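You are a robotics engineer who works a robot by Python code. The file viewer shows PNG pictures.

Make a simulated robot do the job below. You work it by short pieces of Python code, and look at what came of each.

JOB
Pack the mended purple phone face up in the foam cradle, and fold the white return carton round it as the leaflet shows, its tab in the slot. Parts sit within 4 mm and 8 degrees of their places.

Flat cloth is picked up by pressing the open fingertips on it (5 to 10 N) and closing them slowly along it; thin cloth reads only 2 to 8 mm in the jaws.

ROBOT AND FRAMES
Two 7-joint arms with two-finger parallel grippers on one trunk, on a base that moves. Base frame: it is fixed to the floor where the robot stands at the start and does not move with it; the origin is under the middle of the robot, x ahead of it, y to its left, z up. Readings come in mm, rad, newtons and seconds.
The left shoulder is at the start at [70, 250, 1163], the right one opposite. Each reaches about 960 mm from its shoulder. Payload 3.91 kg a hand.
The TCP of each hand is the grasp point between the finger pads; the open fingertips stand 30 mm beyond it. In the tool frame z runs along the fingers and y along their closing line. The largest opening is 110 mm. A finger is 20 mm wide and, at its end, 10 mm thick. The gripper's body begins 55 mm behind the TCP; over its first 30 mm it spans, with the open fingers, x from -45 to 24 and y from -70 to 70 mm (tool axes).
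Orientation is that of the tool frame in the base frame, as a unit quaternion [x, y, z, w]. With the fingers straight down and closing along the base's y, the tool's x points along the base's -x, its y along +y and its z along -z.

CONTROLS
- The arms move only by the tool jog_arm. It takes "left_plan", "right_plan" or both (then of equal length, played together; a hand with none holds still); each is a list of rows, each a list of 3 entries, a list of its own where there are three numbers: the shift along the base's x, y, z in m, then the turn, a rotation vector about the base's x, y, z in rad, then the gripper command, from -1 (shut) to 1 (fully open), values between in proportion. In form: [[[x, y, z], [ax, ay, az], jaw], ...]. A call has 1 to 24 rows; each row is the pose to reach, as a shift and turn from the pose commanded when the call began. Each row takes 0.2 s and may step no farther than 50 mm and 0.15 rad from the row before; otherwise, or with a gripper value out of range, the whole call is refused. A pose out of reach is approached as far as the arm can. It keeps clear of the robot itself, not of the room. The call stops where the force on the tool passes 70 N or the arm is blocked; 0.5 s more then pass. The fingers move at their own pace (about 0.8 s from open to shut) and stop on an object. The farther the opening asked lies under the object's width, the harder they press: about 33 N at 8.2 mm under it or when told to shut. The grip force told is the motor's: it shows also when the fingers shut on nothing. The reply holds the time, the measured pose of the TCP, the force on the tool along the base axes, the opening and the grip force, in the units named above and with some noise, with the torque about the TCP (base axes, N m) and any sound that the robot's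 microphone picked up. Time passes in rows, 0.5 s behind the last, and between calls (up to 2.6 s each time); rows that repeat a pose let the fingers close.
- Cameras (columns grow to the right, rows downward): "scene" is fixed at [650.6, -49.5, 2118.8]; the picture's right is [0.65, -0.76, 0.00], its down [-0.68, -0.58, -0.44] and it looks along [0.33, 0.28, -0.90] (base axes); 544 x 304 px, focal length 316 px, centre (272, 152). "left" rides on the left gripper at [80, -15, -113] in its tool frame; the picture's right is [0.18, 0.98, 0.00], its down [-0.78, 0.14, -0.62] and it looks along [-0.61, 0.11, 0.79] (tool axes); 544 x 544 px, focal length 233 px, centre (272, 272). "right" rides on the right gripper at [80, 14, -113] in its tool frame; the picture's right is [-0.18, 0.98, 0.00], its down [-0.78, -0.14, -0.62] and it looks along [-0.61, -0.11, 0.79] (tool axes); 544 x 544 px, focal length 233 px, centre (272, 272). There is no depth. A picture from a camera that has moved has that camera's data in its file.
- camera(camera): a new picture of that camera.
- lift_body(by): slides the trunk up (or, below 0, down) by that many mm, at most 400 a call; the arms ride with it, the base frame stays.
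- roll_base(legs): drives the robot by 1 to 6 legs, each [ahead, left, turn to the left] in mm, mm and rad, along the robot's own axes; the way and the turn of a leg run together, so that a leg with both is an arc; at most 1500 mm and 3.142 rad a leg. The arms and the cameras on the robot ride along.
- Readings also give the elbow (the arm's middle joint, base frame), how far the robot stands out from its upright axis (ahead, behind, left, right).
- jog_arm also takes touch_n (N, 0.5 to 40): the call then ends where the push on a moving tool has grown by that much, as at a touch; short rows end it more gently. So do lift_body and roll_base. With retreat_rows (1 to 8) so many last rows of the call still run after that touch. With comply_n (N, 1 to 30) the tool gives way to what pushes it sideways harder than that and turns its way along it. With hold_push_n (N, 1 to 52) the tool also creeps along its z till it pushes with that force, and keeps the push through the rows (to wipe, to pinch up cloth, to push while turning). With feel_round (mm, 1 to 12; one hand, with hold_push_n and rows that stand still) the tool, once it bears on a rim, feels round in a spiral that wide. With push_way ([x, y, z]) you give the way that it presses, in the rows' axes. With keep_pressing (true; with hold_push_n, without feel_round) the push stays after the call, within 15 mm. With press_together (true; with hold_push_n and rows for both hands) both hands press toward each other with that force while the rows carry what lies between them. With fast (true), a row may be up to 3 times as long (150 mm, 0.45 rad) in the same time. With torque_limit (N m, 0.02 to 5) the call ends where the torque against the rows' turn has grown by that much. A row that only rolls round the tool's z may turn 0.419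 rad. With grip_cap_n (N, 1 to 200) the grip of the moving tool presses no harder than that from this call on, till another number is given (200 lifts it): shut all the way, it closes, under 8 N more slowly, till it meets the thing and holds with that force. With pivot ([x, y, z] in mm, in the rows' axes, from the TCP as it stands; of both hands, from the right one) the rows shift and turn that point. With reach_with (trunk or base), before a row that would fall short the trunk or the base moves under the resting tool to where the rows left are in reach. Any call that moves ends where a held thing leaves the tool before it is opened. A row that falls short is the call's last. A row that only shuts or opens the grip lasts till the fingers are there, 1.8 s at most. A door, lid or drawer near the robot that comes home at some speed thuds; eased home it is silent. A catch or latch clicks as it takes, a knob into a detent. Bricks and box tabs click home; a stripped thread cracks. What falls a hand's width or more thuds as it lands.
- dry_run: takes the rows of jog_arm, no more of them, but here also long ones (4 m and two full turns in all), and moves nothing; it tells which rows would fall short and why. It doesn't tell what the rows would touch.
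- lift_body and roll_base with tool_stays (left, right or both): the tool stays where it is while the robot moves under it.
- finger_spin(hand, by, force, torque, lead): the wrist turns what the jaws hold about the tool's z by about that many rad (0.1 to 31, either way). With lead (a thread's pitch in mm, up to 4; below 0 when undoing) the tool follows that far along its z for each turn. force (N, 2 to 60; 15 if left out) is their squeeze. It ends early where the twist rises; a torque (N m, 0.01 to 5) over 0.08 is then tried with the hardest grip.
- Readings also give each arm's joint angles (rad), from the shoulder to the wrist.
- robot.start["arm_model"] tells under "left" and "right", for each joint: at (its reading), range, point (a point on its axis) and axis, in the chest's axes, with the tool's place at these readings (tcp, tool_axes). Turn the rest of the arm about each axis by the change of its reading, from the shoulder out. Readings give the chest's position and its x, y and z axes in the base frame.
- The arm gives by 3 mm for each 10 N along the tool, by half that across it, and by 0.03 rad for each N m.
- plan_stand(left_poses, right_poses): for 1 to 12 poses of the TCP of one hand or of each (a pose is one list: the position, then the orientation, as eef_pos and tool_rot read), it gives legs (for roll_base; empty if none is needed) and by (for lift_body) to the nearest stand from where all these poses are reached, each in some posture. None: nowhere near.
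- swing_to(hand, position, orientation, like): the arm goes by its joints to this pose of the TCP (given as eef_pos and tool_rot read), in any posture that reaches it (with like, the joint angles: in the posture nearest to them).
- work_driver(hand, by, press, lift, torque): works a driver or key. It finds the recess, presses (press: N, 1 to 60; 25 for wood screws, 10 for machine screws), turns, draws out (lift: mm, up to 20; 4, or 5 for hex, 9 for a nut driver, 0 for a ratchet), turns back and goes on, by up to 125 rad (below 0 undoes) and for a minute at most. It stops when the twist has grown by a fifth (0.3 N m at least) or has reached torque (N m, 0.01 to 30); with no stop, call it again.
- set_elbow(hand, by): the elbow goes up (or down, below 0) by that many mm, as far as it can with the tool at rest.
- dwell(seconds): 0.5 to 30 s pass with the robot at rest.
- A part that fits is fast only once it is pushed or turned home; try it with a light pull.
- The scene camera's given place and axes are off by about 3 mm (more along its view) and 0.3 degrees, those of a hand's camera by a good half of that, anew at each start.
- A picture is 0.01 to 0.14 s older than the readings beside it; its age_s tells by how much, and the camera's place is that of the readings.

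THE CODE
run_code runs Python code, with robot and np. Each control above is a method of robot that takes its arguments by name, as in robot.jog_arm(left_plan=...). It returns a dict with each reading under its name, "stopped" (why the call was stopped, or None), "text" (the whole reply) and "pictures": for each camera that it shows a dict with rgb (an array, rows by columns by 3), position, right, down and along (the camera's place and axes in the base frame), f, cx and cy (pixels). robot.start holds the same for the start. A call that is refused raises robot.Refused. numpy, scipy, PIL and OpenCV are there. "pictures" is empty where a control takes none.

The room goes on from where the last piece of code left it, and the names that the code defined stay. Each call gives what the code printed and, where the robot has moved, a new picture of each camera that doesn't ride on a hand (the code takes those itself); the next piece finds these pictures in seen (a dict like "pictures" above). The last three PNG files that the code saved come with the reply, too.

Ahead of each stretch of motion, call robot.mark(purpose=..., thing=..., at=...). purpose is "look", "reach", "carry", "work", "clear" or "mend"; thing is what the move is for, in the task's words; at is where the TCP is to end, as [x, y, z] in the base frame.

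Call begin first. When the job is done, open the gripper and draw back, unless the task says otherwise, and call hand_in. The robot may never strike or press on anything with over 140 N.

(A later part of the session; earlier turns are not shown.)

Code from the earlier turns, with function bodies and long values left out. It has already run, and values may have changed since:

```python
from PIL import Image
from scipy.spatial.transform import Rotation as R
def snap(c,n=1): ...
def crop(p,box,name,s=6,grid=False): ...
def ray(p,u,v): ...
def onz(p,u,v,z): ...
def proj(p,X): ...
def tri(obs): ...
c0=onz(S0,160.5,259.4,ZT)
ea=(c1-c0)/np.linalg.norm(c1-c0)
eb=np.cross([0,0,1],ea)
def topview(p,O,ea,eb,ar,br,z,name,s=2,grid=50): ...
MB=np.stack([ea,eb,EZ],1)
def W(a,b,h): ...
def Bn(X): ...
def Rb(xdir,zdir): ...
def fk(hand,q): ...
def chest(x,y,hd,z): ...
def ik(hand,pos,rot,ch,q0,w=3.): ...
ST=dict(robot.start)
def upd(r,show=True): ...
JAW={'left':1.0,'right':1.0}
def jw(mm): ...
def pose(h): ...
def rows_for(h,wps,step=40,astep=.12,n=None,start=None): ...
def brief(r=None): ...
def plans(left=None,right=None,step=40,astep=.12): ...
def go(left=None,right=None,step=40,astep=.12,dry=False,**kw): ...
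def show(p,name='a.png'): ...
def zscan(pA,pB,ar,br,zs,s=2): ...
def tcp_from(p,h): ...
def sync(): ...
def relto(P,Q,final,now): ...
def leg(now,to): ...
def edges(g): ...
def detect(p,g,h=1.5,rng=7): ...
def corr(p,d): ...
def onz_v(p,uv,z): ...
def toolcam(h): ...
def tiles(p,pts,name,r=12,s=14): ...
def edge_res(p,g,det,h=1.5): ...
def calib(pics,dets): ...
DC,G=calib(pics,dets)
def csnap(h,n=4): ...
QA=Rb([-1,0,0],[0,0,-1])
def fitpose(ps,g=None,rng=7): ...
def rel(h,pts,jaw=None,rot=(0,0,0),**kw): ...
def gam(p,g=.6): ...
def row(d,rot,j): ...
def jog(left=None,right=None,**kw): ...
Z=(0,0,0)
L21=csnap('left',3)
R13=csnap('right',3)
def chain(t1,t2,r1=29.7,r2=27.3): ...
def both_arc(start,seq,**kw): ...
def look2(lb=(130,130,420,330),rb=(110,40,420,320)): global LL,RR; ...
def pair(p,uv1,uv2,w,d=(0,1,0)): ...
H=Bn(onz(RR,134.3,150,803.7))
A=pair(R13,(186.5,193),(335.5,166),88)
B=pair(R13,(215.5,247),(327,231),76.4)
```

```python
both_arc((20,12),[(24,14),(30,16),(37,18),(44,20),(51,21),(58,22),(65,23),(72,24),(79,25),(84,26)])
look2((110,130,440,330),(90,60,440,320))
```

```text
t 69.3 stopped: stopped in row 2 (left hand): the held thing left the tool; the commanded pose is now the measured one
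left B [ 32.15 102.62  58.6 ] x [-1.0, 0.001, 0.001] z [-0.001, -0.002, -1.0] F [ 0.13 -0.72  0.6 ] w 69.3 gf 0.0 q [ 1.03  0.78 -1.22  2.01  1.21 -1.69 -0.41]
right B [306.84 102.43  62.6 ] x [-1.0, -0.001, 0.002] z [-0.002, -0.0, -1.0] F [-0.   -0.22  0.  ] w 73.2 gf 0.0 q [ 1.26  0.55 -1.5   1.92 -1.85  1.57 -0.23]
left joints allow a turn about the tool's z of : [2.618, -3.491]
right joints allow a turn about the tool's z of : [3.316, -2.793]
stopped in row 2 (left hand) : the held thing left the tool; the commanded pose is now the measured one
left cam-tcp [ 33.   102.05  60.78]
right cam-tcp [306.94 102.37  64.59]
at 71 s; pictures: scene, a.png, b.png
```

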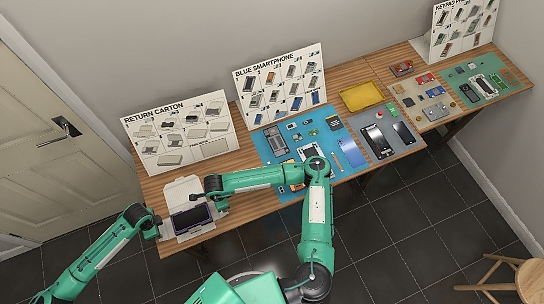

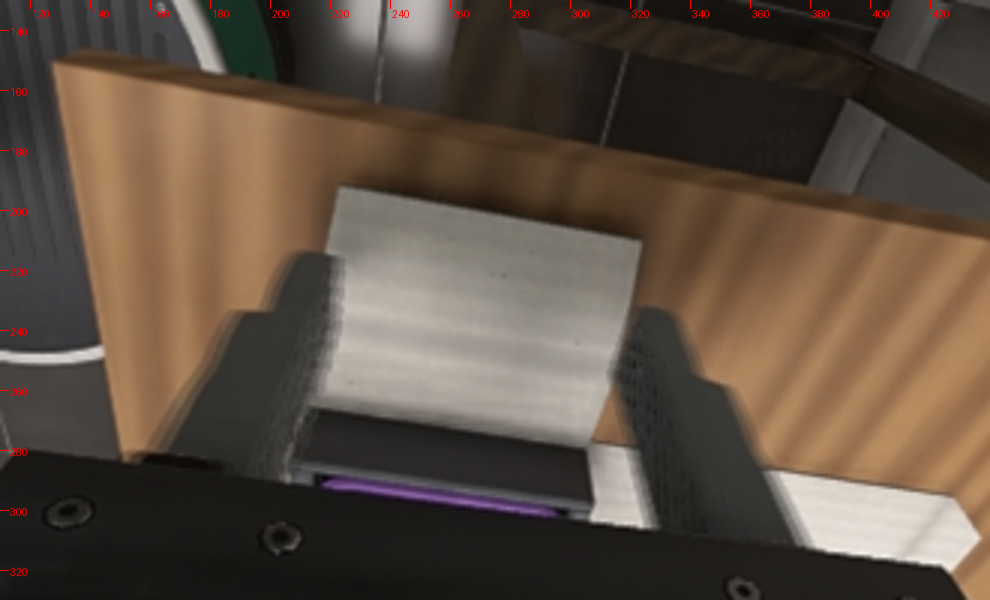

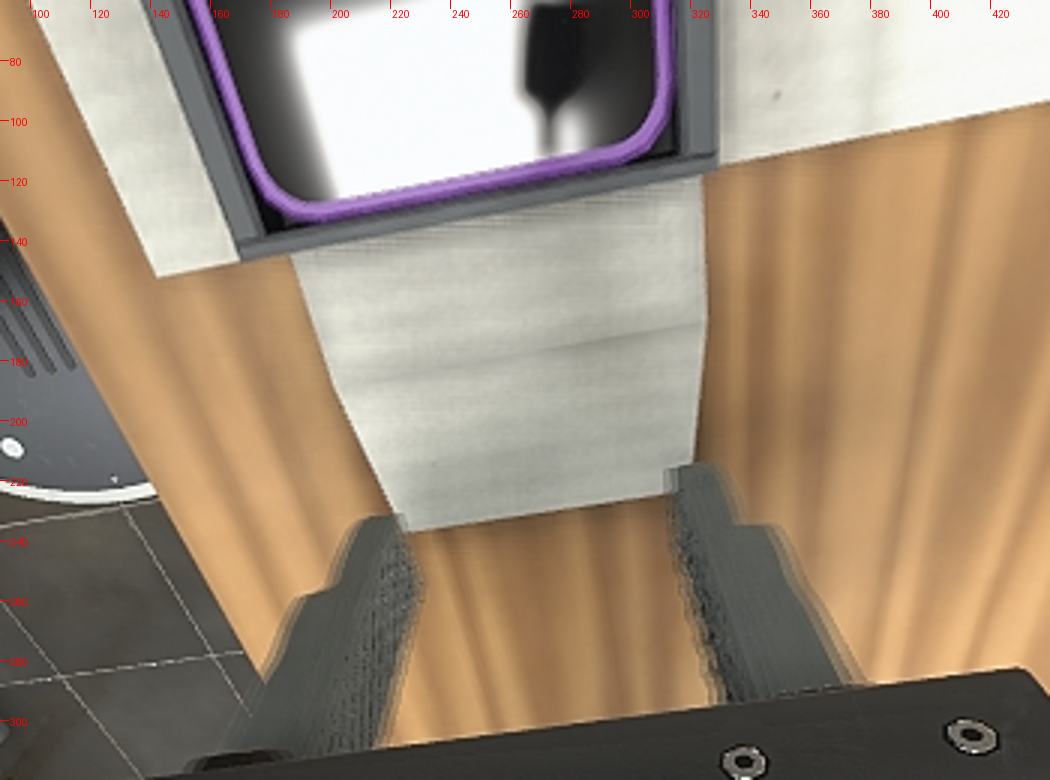

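```python
print(pair(RR,(201.5,189),(325.8,166.5),88),pair(RR,(225.5,237),(320.3,223),76.4),Bn(onz(RR,142.3,152.5,803.7)))
print(pair(LL,(213.5,238),(312.5,257.5),88),pair(LL,(223,191.8),(323.8,210.3),76.4))
RRa,LLa=RR,LL
look2((150,130,440,330),(120,60,400,300))
```

```text
[276.58 102.     5.09] [316.79 101.93   6.18] [247.36  27.55   3.7 ]
[ 62.04 100.6    0.3 ] [ 17.94 101.51   4.16]
left cam-tcp [ 33.79 102.34  60.15]
right cam-tcp [307.53 102.17  64.3 ]
at 74 s; pictures: a.png, b.png
```

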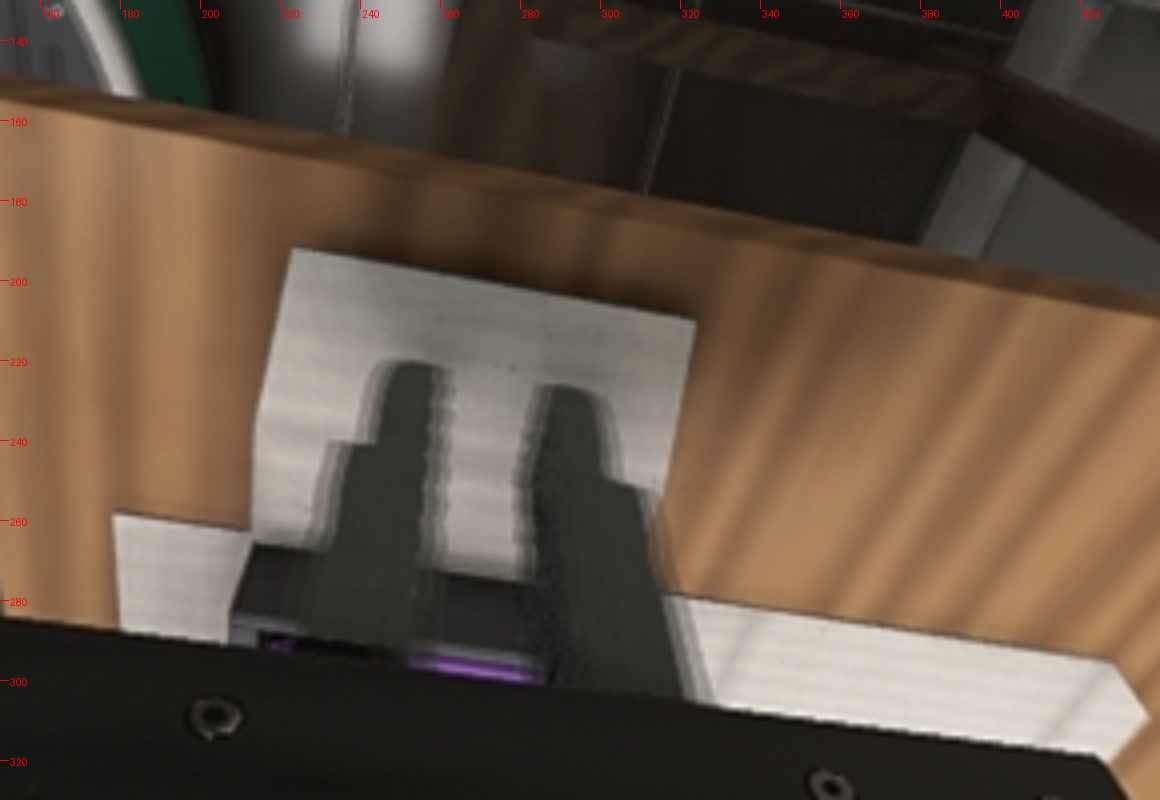

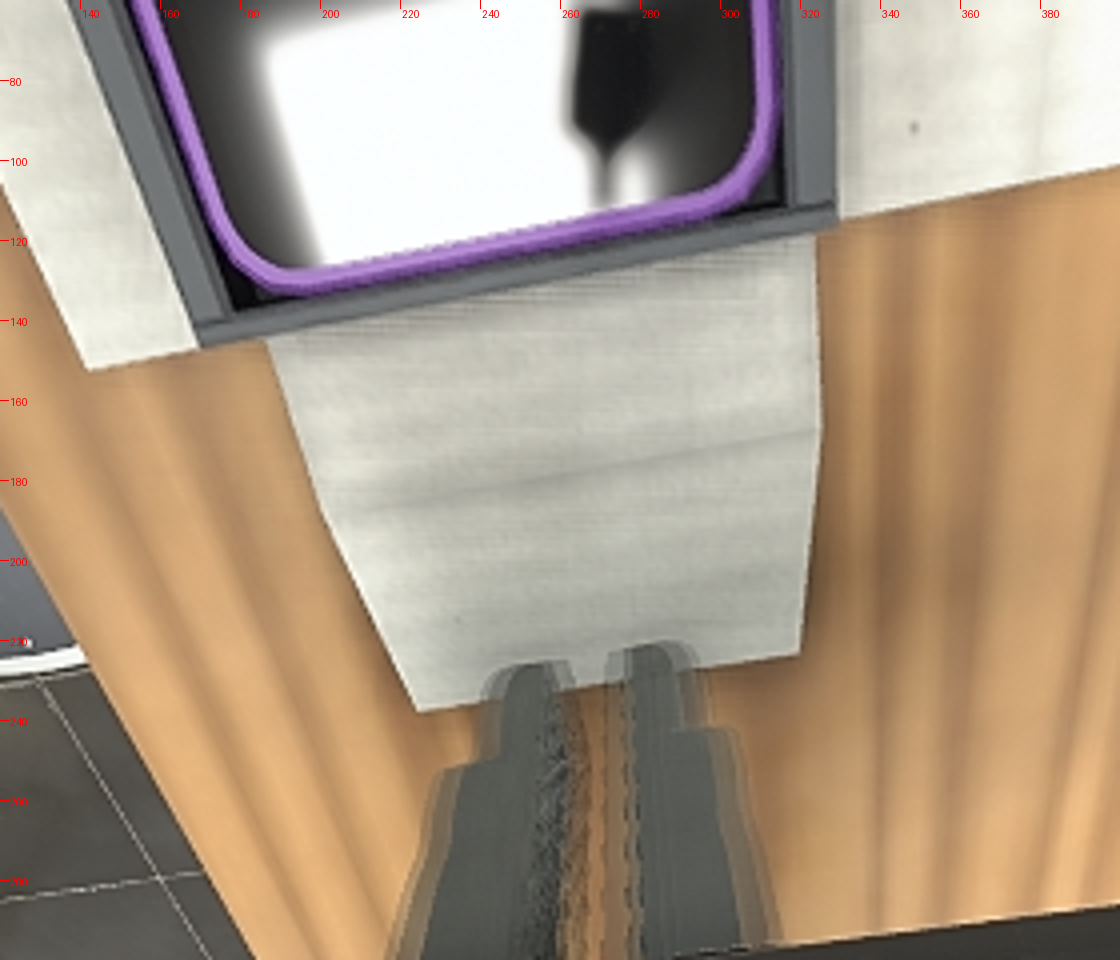

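```python
robot.mark(purpose='mend',thing='carton side flaps',at=[float(v) for v in W(27,102.3,30)])
j=jw(93)
zs=[2,5,9,15,21,25,27]
jog([row((-6.5*min(1,(i+1)/4),0,-z),(0.001,0,0),j) for i,z in enumerate(zs)],[row((0,0,-z*29.5/27),Z,j) for z in zs],grip_cap_n=200)
look2((150,130,440,330),(120,60,400,300))
```

```text
t 75.6 stopped: None
left B [ 25.49 102.14  32.9 ] x [-1.0, 0.001, -0.001] z [0.001, -0.006, -1.0] F [ 0.05  0.13 -0.3 ] w 93.1 gf 0.0 q [ 0.99  0.79 -1.24  1.99  1.17 -1.64 -0.44]
right B [307.36 100.91  32.2 ] x [-1.0, -0.004, 0.001] z [-0.001, -0.004, -1.0] F [-0.22  0.45 -0.3 ] w 93.1 gf 0.0 q [ 1.23  0.55 -1.53  1.9  -1.9   1.53 -0.24]
left joints allow a turn about the tool's z of : [2.618, -3.665]
right joints allow a turn about the tool's z of : [3.491, -2.793]
left cam-tcp [27.08 99.91 33.27]
right cam-tcp [306.42 100.69  34.64]
at 76 s; pictures: scene, a.png, b.png
```

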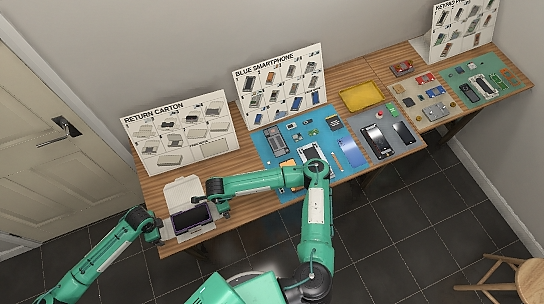

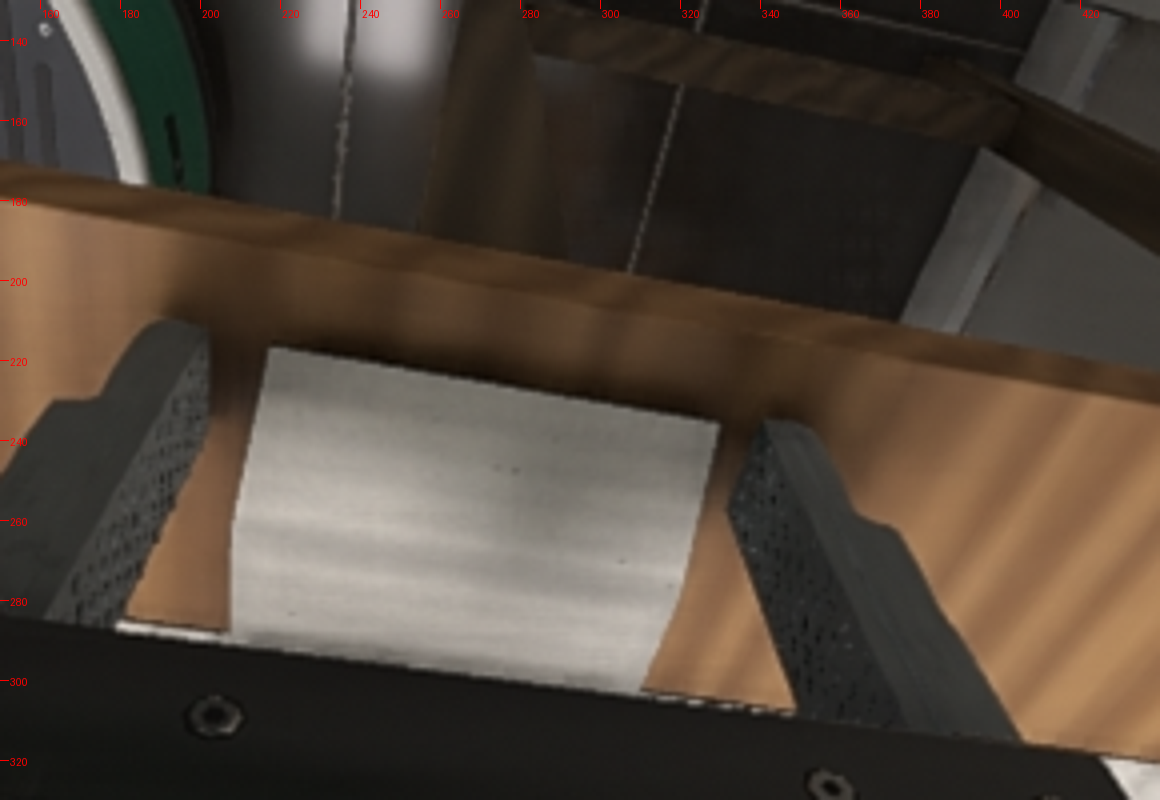

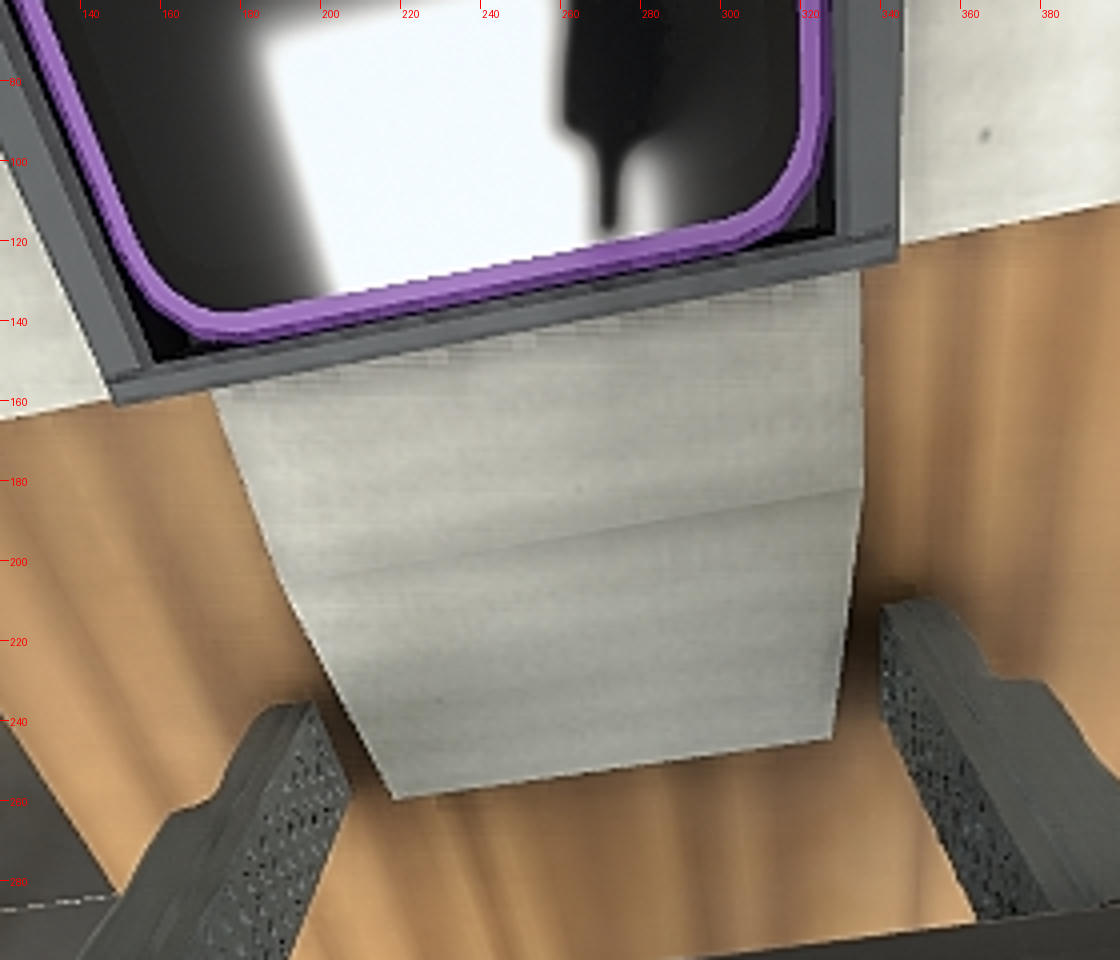

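```python
print(pair(LL,(217,216.5),(329.7,236),76.4),pair(RR,(218.3,260),(328,244.3),76.4))
def fold_rows(start,seq,r2=20,jaw=None):
    """states: (t1,t2,leanL,leanR) deg; the pinch point is the finger's inner tip corner"""
    def tcp(s,side):
        u,h=chain(s[0],s[1],r2=r2); l=np.radians(s[2] if side<0 else s[3])
        off=np.array([9.7*np.cos(l)+28*np.sin(l),-9.7*np.sin(l)+28*np.cos(l)])
        return np.array([side*(u+off[0]),0,h+off[1]]),np.array([0,side*l,0])
    out=[]
    for side,hn in((-1,'left'),(1,'right')):
        p0,w0=tcp(start,side)
        out.append([row(tcp(s,side)[0]-p0,tcp(s,side)[1]-w0,JAW[hn] if jaw is None else jaw) for s in seq])
    return out
up=[(4,0),(7,1),(12,3),(18,5),(25,7),(32,9),(40,10),(48,11),(56,12),(64,13),(72,14),(79,15),(85,16)]
up=[(a,b,0,0) for a,b in up]
l,r=fold_rows((2.3,0,0,0),up+[(88,30,0,5),(90,45,0,10),(90,60,0,15),(90,75,0,20),(90,88,0,25)])
print(robot.dry_run(left_plan=l,right_plan=r)['text'])
l,r=fold_rows((2.3,0,0,0),up+[(88,30,0,0),(90,45,0,0),(90,60,0,0),(90,75,0,0),(90,88,0,0)])
print(robot.dry_run(left_plan=l,right_plan=r)['text'])
```

```text
[ 18.33 100.55   4.85] [316.41 100.37   8.32]
every row is in reach
every row is in reach
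at 76 s; pictures: scene
```

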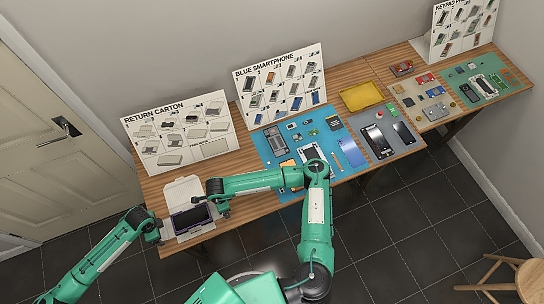

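```python
jo,jc=jw(93),jw(77.5)
jog([row((0,.6,-2.8),(.003,0,0),jo)]+[row((0,.6,-2.8),(.003,0,0),jc)]*2,[row((.6,0,-2.5),(.003,0,0),jo)]+[row((.6,0,-2.5),(.003,0,0),jc)]*2)
if min(ST['left_grip_width'],ST['right_grip_width'])>80:
    robot.mark(purpose='work',thing='carton side walls',at=[float(v) for v in W(78,101,77)])
    l,r=fold_rows((3.6,0,0,0),[(5.5,0,0,0),(8,1,0,0)]+up[2:])
    jog(l,r)
look2((130,130,440,330),(100,60,420,320))
```

```text
t 76.5 stopped: None
left B [ 24.95 102.54  31.2 ] x [-1.0, -0.004, 0.006] z [-0.006, 0.001, -1.0] F [-0.26  0.76  1.2 ] w 80.8 gf 11.8 q [ 0.99  0.79 -1.24  1.99  1.16 -1.64 -0.44]
right B [306.74 101.05  30.2 ] x [-1.0, -0.004, 0.004] z [-0.004, -0.001, -1.0] F [-1.21 -0.48  1.9 ] w 81.0 gf 12.7 q [ 1.22  0.55 -1.53  1.9  -1.9   1.52 -0.24]
left_mean force : [0.05, 1.03, 1.53]
right_mean force : [-0.93, -0.99, 1.32]
left joints allow a turn about the tool's z of : [2.618, -3.665]
right joints allow a turn about the tool's z of : [3.491, -2.793]
t 79.4 stopped: stopped in row 13 (right hand): the held thing left the tool; the commanded pose is now the measured one
left B [ 76.65 102.93  76.9 ] x [-1.0, 0.001, 0.004] z [-0.004, -0.001, -1.0] F [-1.3 -0.3  0. ] w 77.1 gf 0.0 q [ 1.06  0.67 -1.22  2.    1.22 -1.75 -0.33]
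right B [258.08 101.27  76.7 ] x [-1.0, -0.001, 0.007] z [-0.007, 0.003, -1.0] F [ 1.16 -0.1  -0.1 ] w 77.0 gf 0.0 q [ 1.28  0.43 -1.49  1.87 -1.84  1.6  -0.16]
left joints allow a turn about the tool's z of : [2.618, -3.491]
right joints allow a turn about the tool's z of : [3.316, -2.793]
stopped in row 13 (right hand) : the held thing left the tool; the commanded pose is now the measured one
left cam-tcp [ 77.37 100.48  76.  ]
right cam-tcp [257.88 101.09  77.84]
at 79 s; pictures: scene, a.png, b.png
```

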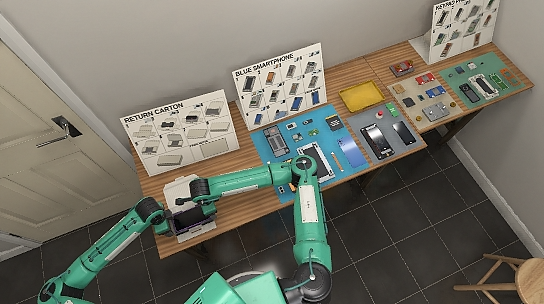

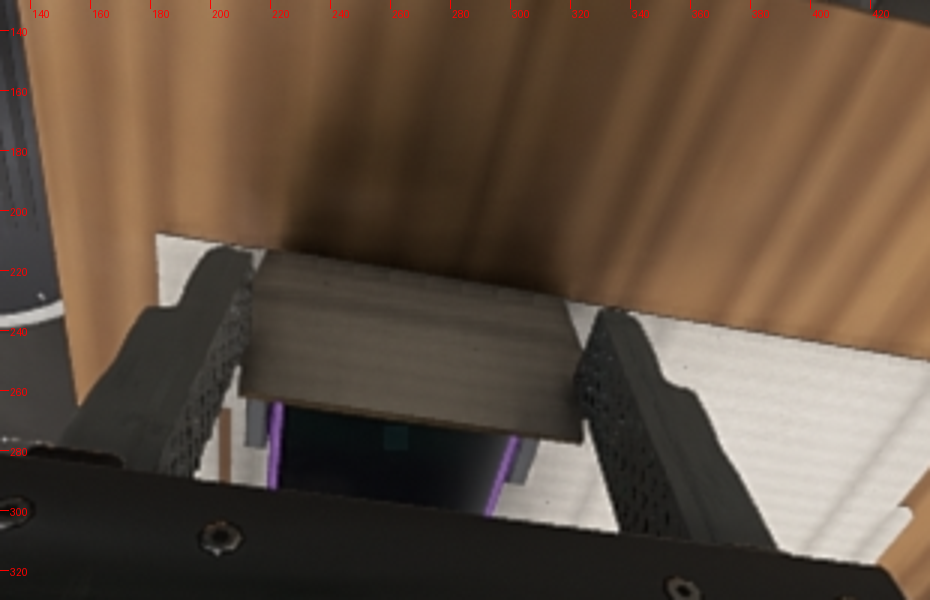

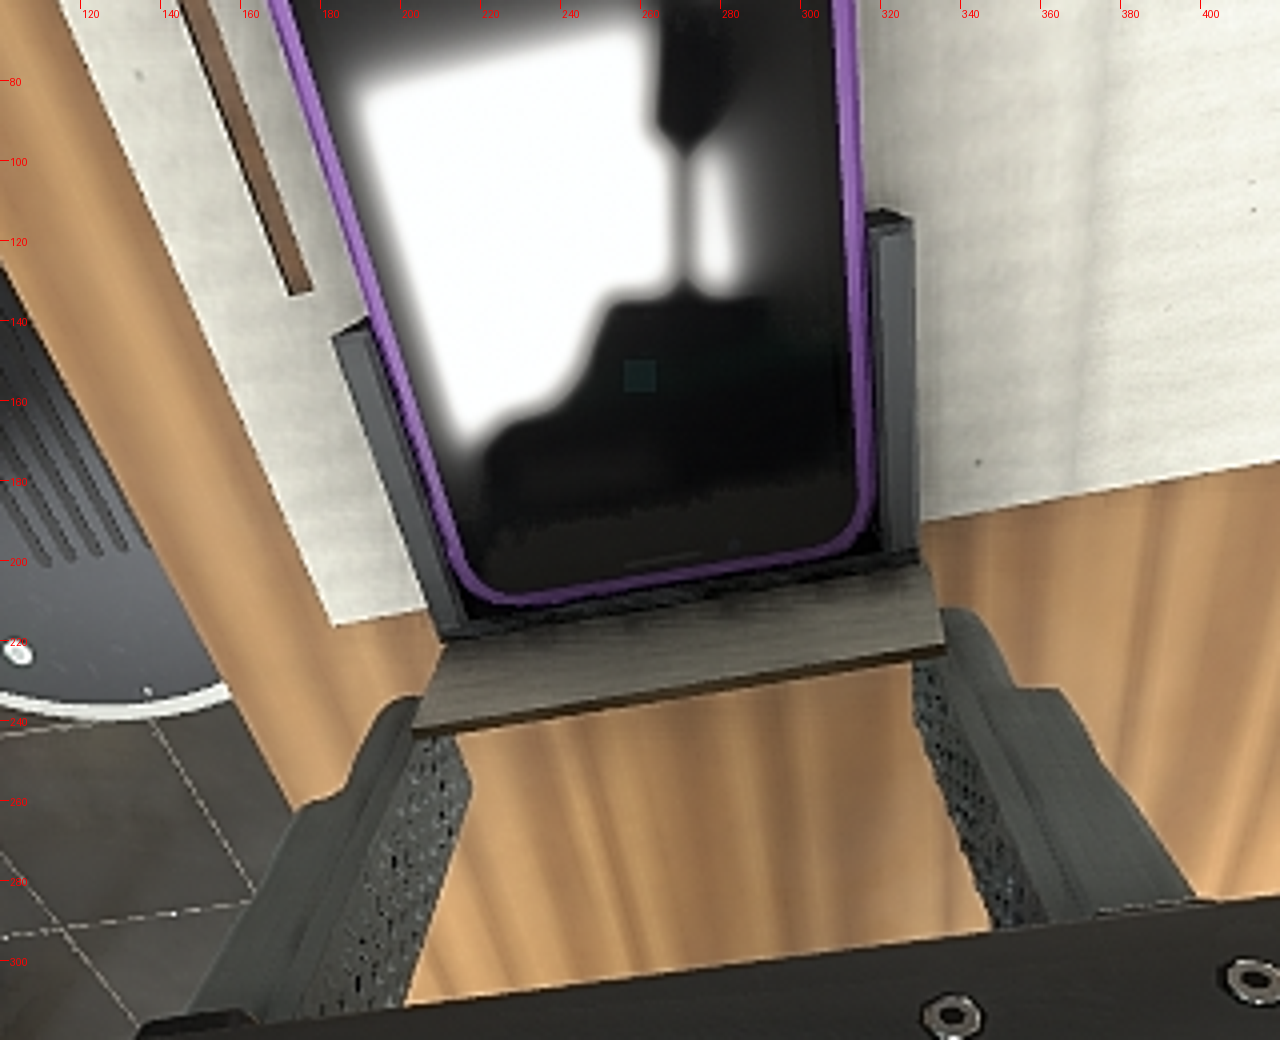

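```python
print('R tip',pair(RR,(203,243),(336,221),76.4),'hinge',Bn(onz(RR,183.3,216.3,803.7)))
print('L tip',pair(LL,(210,262),(324,277),76.4),'crease',pair(LL,(219,213),(318.5,230),88),'hinge',Bn(onz(LL,182,207.3,801.6)))
print(Bn(RR['position']),Bn(LL['position']))
crop(gam(RR),(170,170,360,270),'a.png',8,10);crop(gam(LL),(170,195,360,305),'b.png',8,10)
crop(snap('scene',4),(120,160,250,260),'c.png',9,10)
```

```text
R tip [243.31 102.89  68.61] hinge [249.8  29.2   3.7]
L tip [ 91.07 101.14  65.97] crease [ 87.37 101.16   1.55] hinge [87.55 26.57  1.6 ]
[182.27 116.19 186.65] [ -1.01  86.35 189.01]
at 79 s; pictures: a.png, b.png, c.png
```

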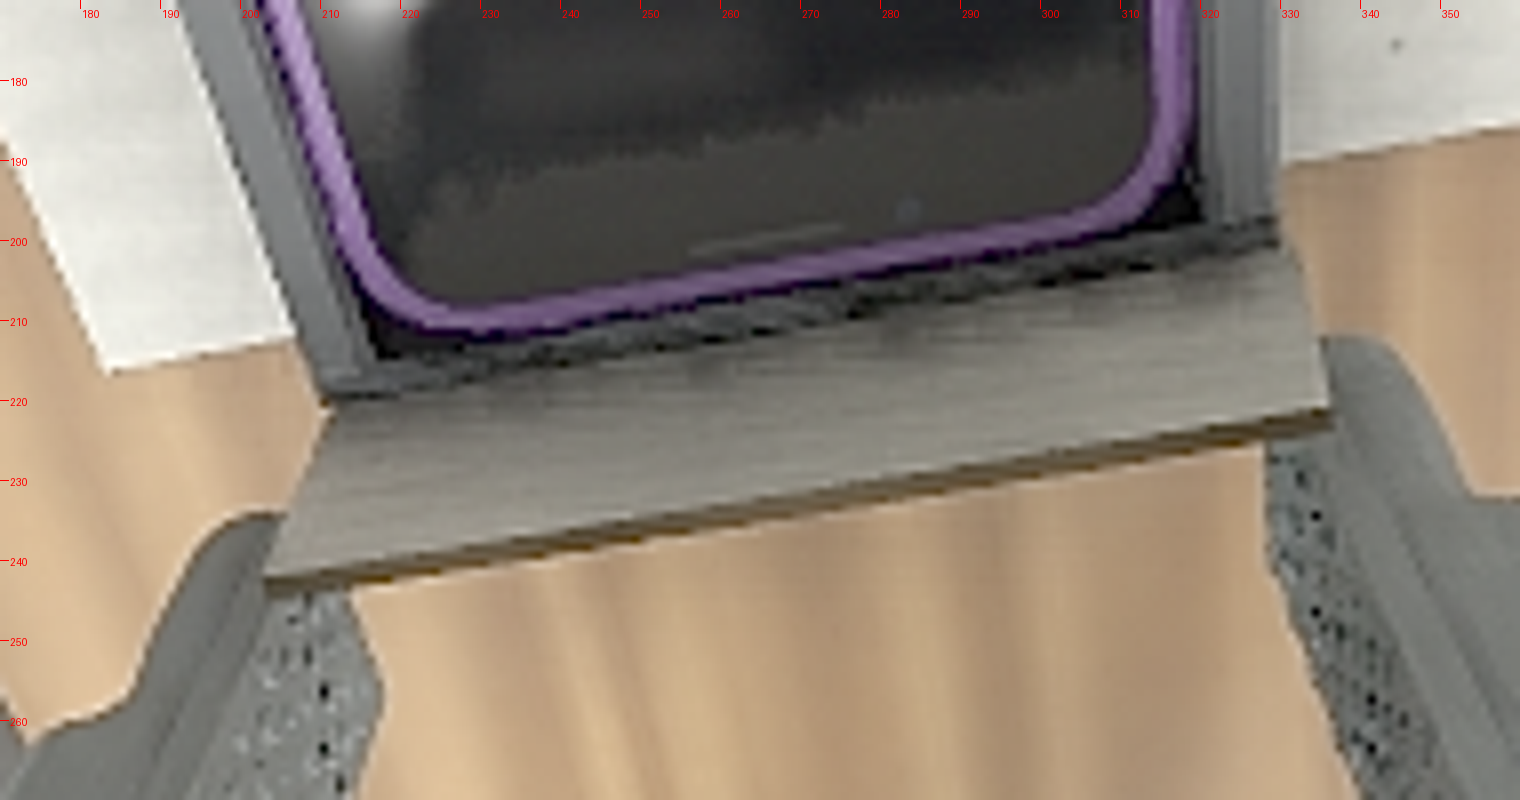

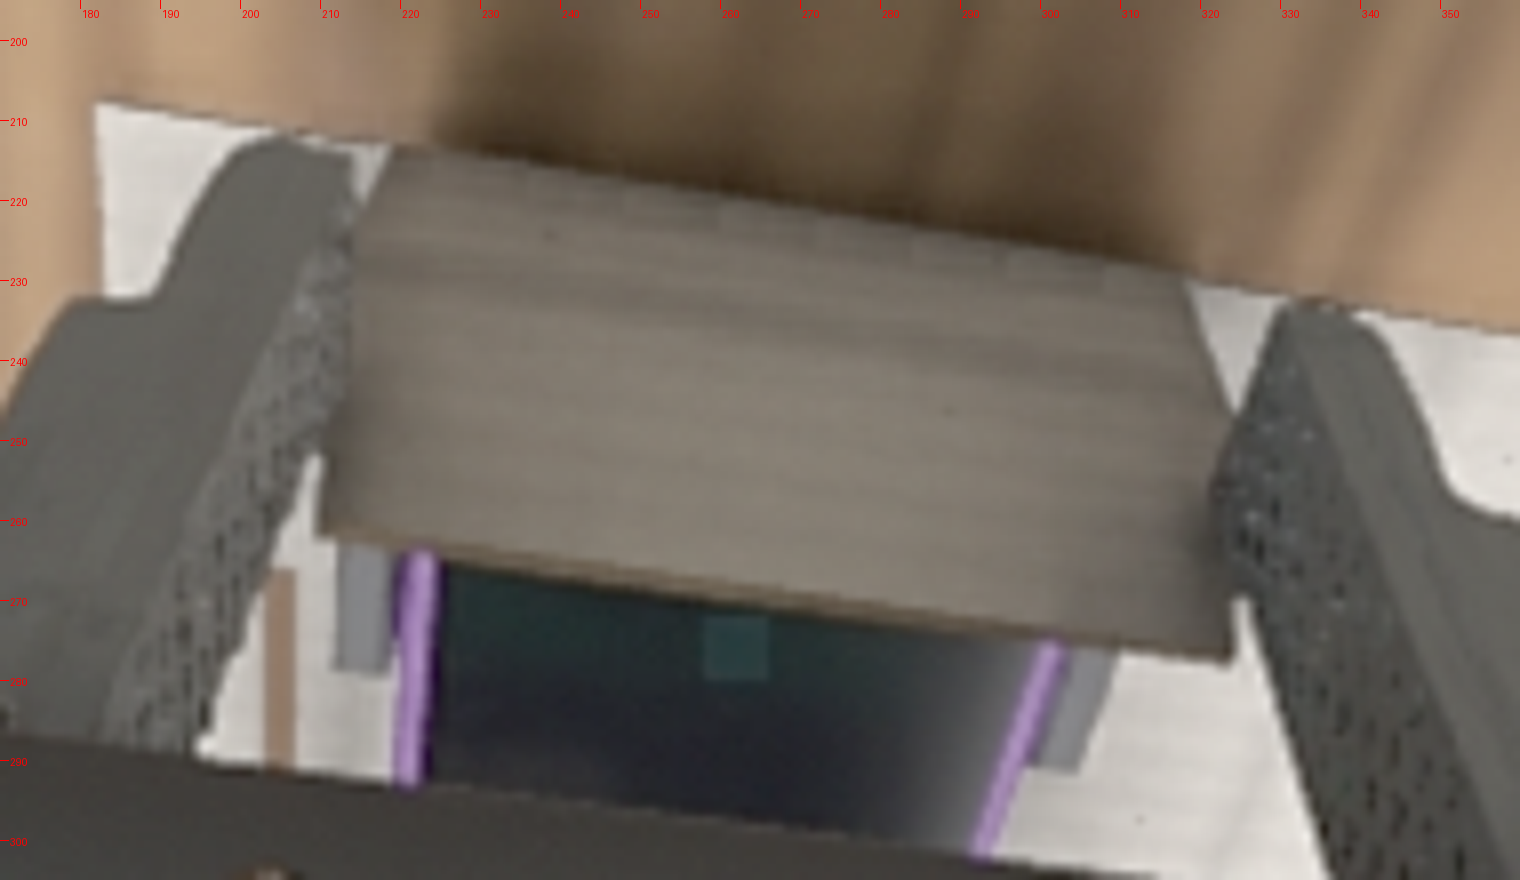

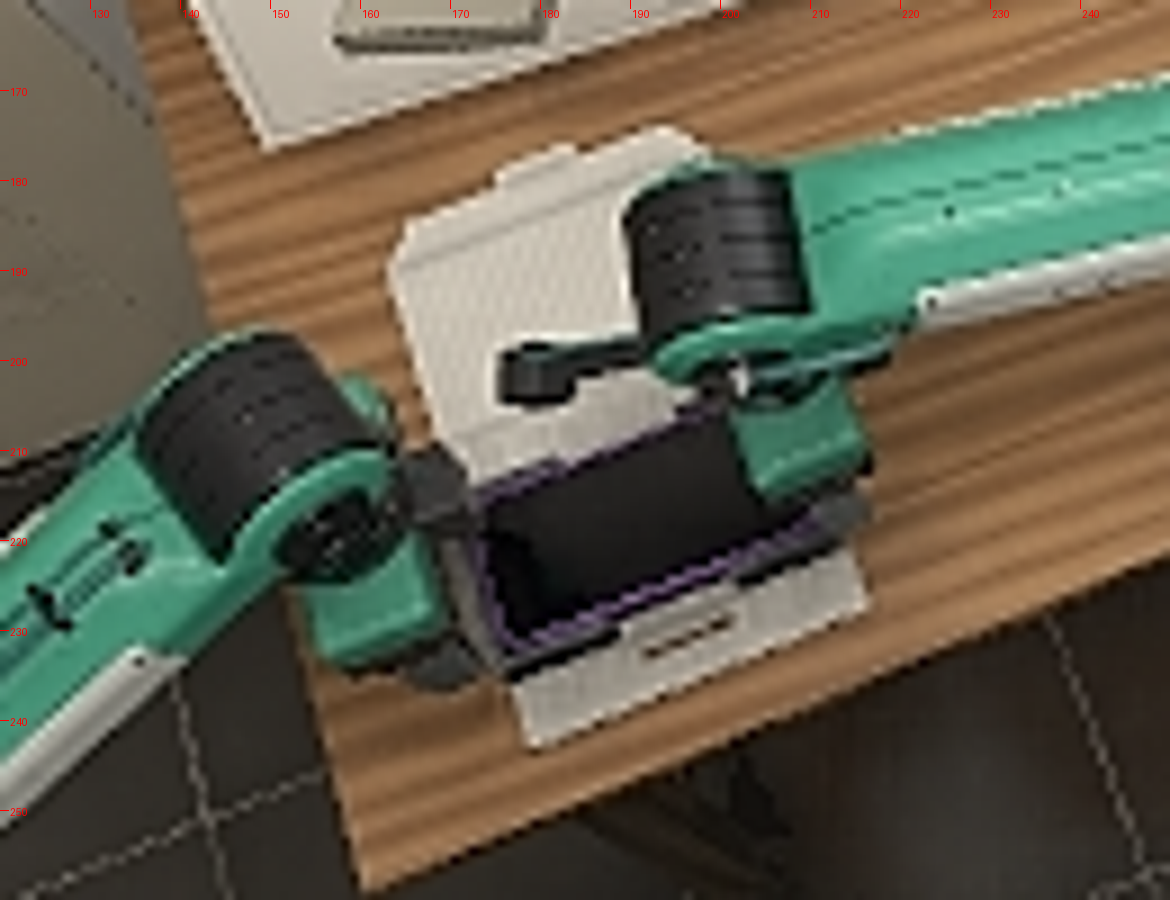

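```python
sync()
def Ql(lam,yaw=0):
    l=np.radians(lam); return R.from_rotvec([0,0,np.radians(yaw)])*Rb([-np.cos(l),0,-np.sin(l)],[np.sin(l),0,-np.cos(l)])
def flap_tcp(side,e,lam,rc,hinge_a,b):
    e_,l=np.radians([e,lam]); n=9.7*abs(np.sin(e_-l))+.8
    u=-1-rc*np.cos(e_)+n*np.sin(e_)+30*np.sin(l); h=29.5+rc*np.sin(e_)+n*np.cos(e_)+30*np.cos(l)
    return np.array([hinge_a+side*u,b,h+(2.3 if side>0 else 0)])
def abs_rows(h,seq):
    p0,r0=pose(h)
    return [[[float(v) for v in (W(*P)-p0)/1000],[float(v) for v in (Q*r0.inv()).as_rotvec()],float(j)] for P,Q,j in seq]
es=[76,68,59,50,41,32,24,17,10,4,-1,-4]
lam=[2,6,11,16,21,26,31,36,41,46,51,55]
rl=[16,16,16.5,17.5,19,21,23.5,26,28.5,30.5,32,32.5]
rr=[16,16,16,16,16,16.5,17,18,19,20,21,21.5]
SL=[(flap_tcp(-1,e,l,r,87.5,100.8),Ql(l),jw(w)) for e,l,r,w in zip(es,lam,rl,np.linspace(66,20,12))]
SR=[(flap_tcp(1,e,0,r,249.5,101.5),QA,jw(w)) for e,r,w in zip(es,rr,np.linspace(66,20,12))]
print(np.array([s[0] for s in SL]),np.array([s[0] for s in SR]))
l,r=abs_rows('left',SL),abs_rows('right',SR)
t=robot.dry_run(left_plan=l,right_plan=r)['text'];print(t)
if t.startswith('every'):
    robot.mark(purpose='work',thing='carton side flaps',at=[float(v) for v in W(*SL[-1][0])])
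    jog(l,r)
    look2((0,0,544,340),(100,60,420,320))
```

```text
[[ 81.5  100.8   77.46]
 [ 82.68 100.8   77.68]
 [ 84.41 100.8   77.22]
 [ 86.71 100.8   75.74]
 [ 89.39 100.8   73.08]
 [ 92.2  100.8   69.13]
 [ 93.71 100.8   66.58]
 [ 94.57 100.8   65.16]
 [ 95.88 100.8   62.8 ]
 [ 96.84 100.8   59.74]
 [ 97.33 100.8   56.26]
 [ 96.98 100.8   53.53]] [[254.54 101.5   79.8 ]
 [251.59 101.5   80.3 ]
 [248.07 101.5   80.21]
 [244.52 101.5   79.35]
 [241.12 101.5   77.7 ]
 [237.66 101.5   75.58]
 [234.9  101.5   73.05]
 [232.35 101.5   70.54]
 [230.22 101.5   67.55]
 [228.65 101.5   64.67]
 [227.49 101.5   62.4 ]
 [226.95 101.5   61.77]]
every row is in reach
t 82.3 stopped: None
left B [ 93.88 103.23  55.4 ] x [-0.572, 0.007, -0.82] z [0.82, -0.0, -0.572] F [ 0.18 -0.36  4.3 ] w 20.2 gf 0.1 q [ 0.59  0.85 -0.85  1.93  1.71 -0.98 -0.94]
right B [227.22 100.62  61.7 ] x [-1.0, 0.001, -0.002] z [0.002, -0.001, -1.0] F [ 1.56 -0.91  2.6 ] w 19.7 gf 0.1 q [ 1.27  0.35 -1.51  1.81 -1.86  1.59 -0.14]
left joints allow a turn about the tool's z of : [1.92, -4.014]
right joints allow a turn about the tool's z of : [3.316, -2.793]
left cam-tcp [ 95.09 102.47  55.52]
right cam-tcp [226.73 102.96  62.41]
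at 82 s; pictures: scene, a.png, b.png
```

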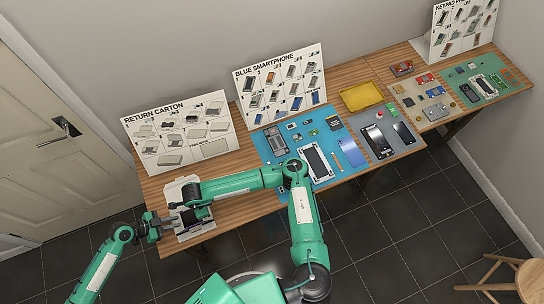

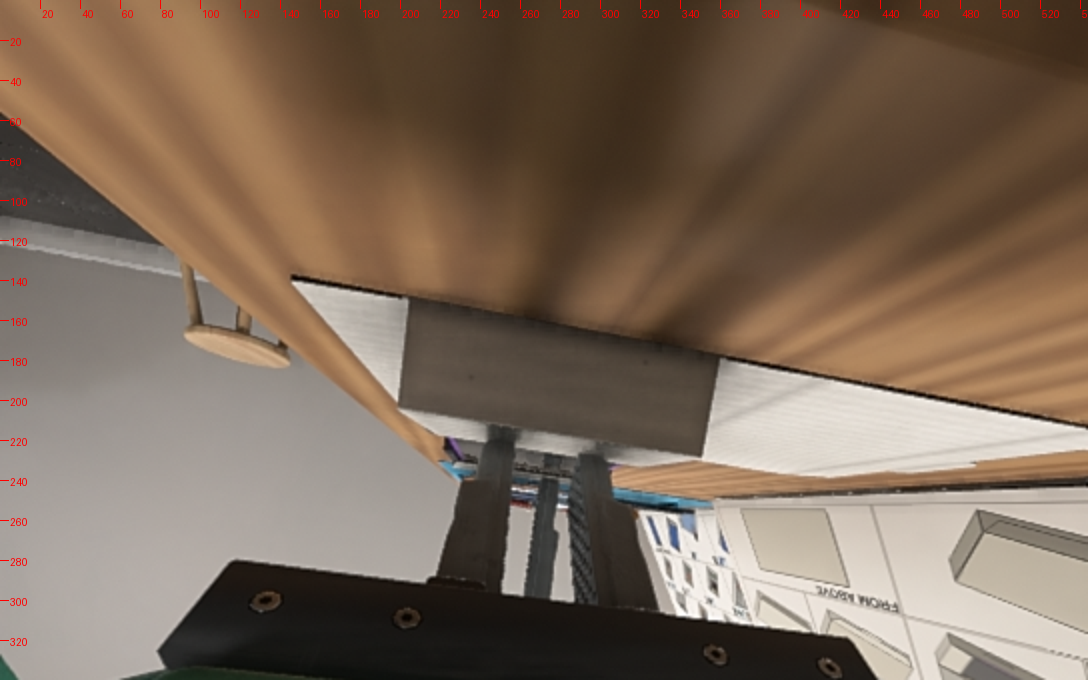

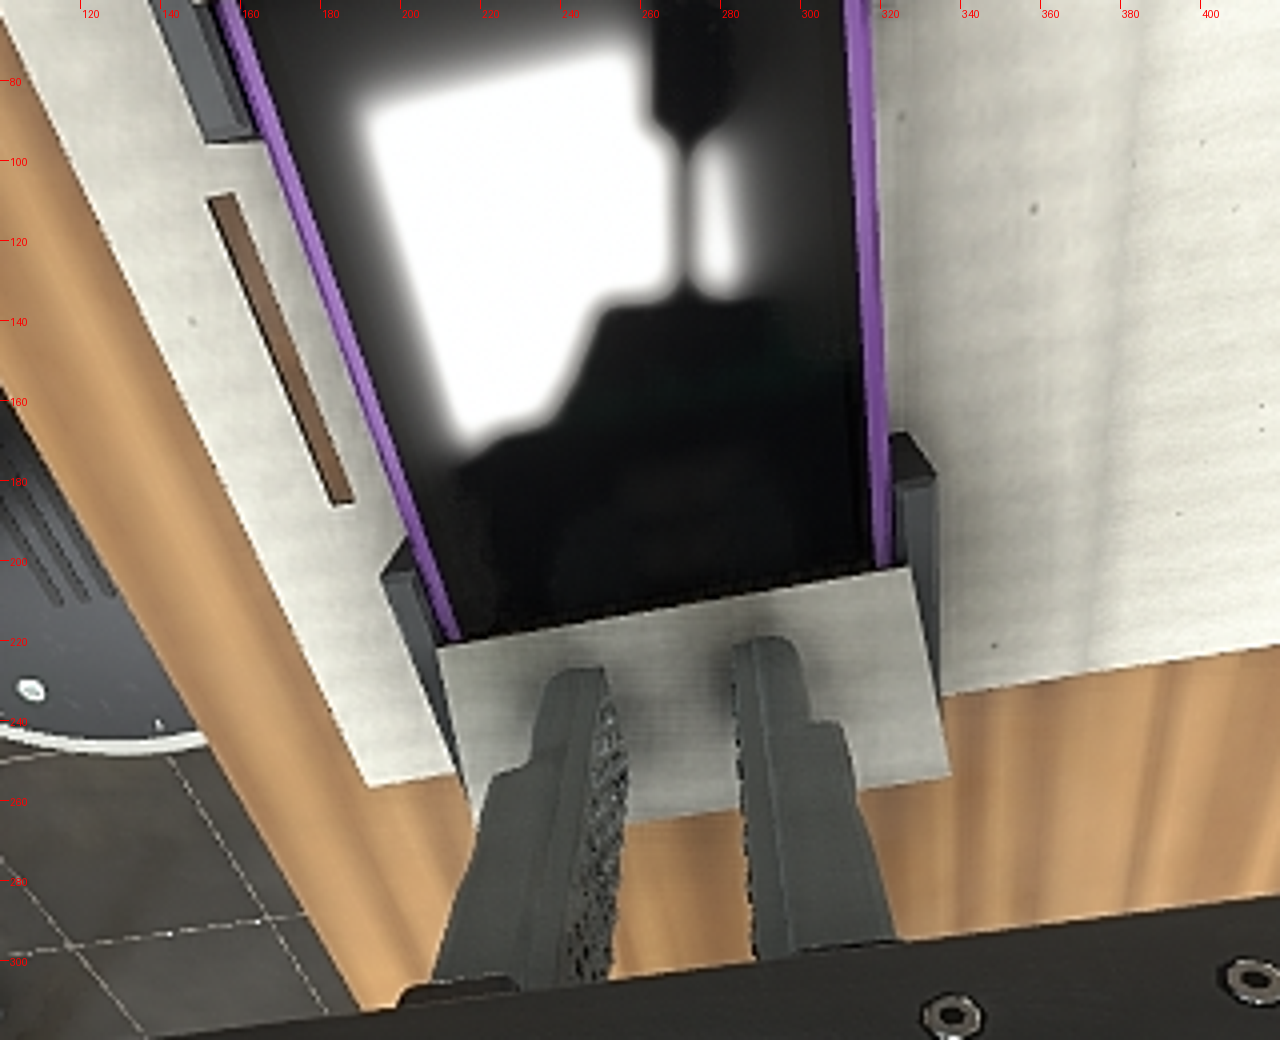

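```python
print('R tip',pair(RR,(209.3,222),(327.2,201.3),76.4),'top',pair(RR,(219.5,270),(337.8,253.3),88),'corner',Bn(onz(RR,192.3,256.8,803.5)))
print('L bottom',pair(LL,(204.3,148.5),(360.5,178),88),'top',pair(LL,(199.5,203),(351,228.7),88))
print('edge',Bn(onz(RR,190,313,802)),Bn(onz(RR,100,156,802)),Bn(onz(LL,0,56,800)),Bn(onz(LL,119,152,800)))
fitpose([RR],np.r_[168.5,101.5,0,G[3:]])
def upright(p,name,box=(0,0,544,340),s=3,g=.7):
    q=gam(p,g); im=Image.fromarray(q['rgb']).crop(box).rotate(180); im.resize((im.width*s,im.height*s),Image.BICUBIC).save(name)
upright(LL,'a.png',(100,100,544,300),4)
topview(gam(RR),c0,ea,eb,(100,280),(-20,200),803.5,'b.png',5,10)
```

```text
R tip [209.9  104.31  30.17] top [248.98 104.51  30.91] corner [250.01  30.56   3.5 ]
L bottom [ 88.35 101.82   0.97] top [ 91.29 102.24  29.39]
edge [318.68  -0.29   2.  ] [164.     0.59   2.  ] [48.92 -2.49  0.  ] [120.41  -1.93   0.  ]
pose [169.99 103.82] deg 0.12 n [64] rms 0.13
at 82 s; pictures: a.png, b.png
```

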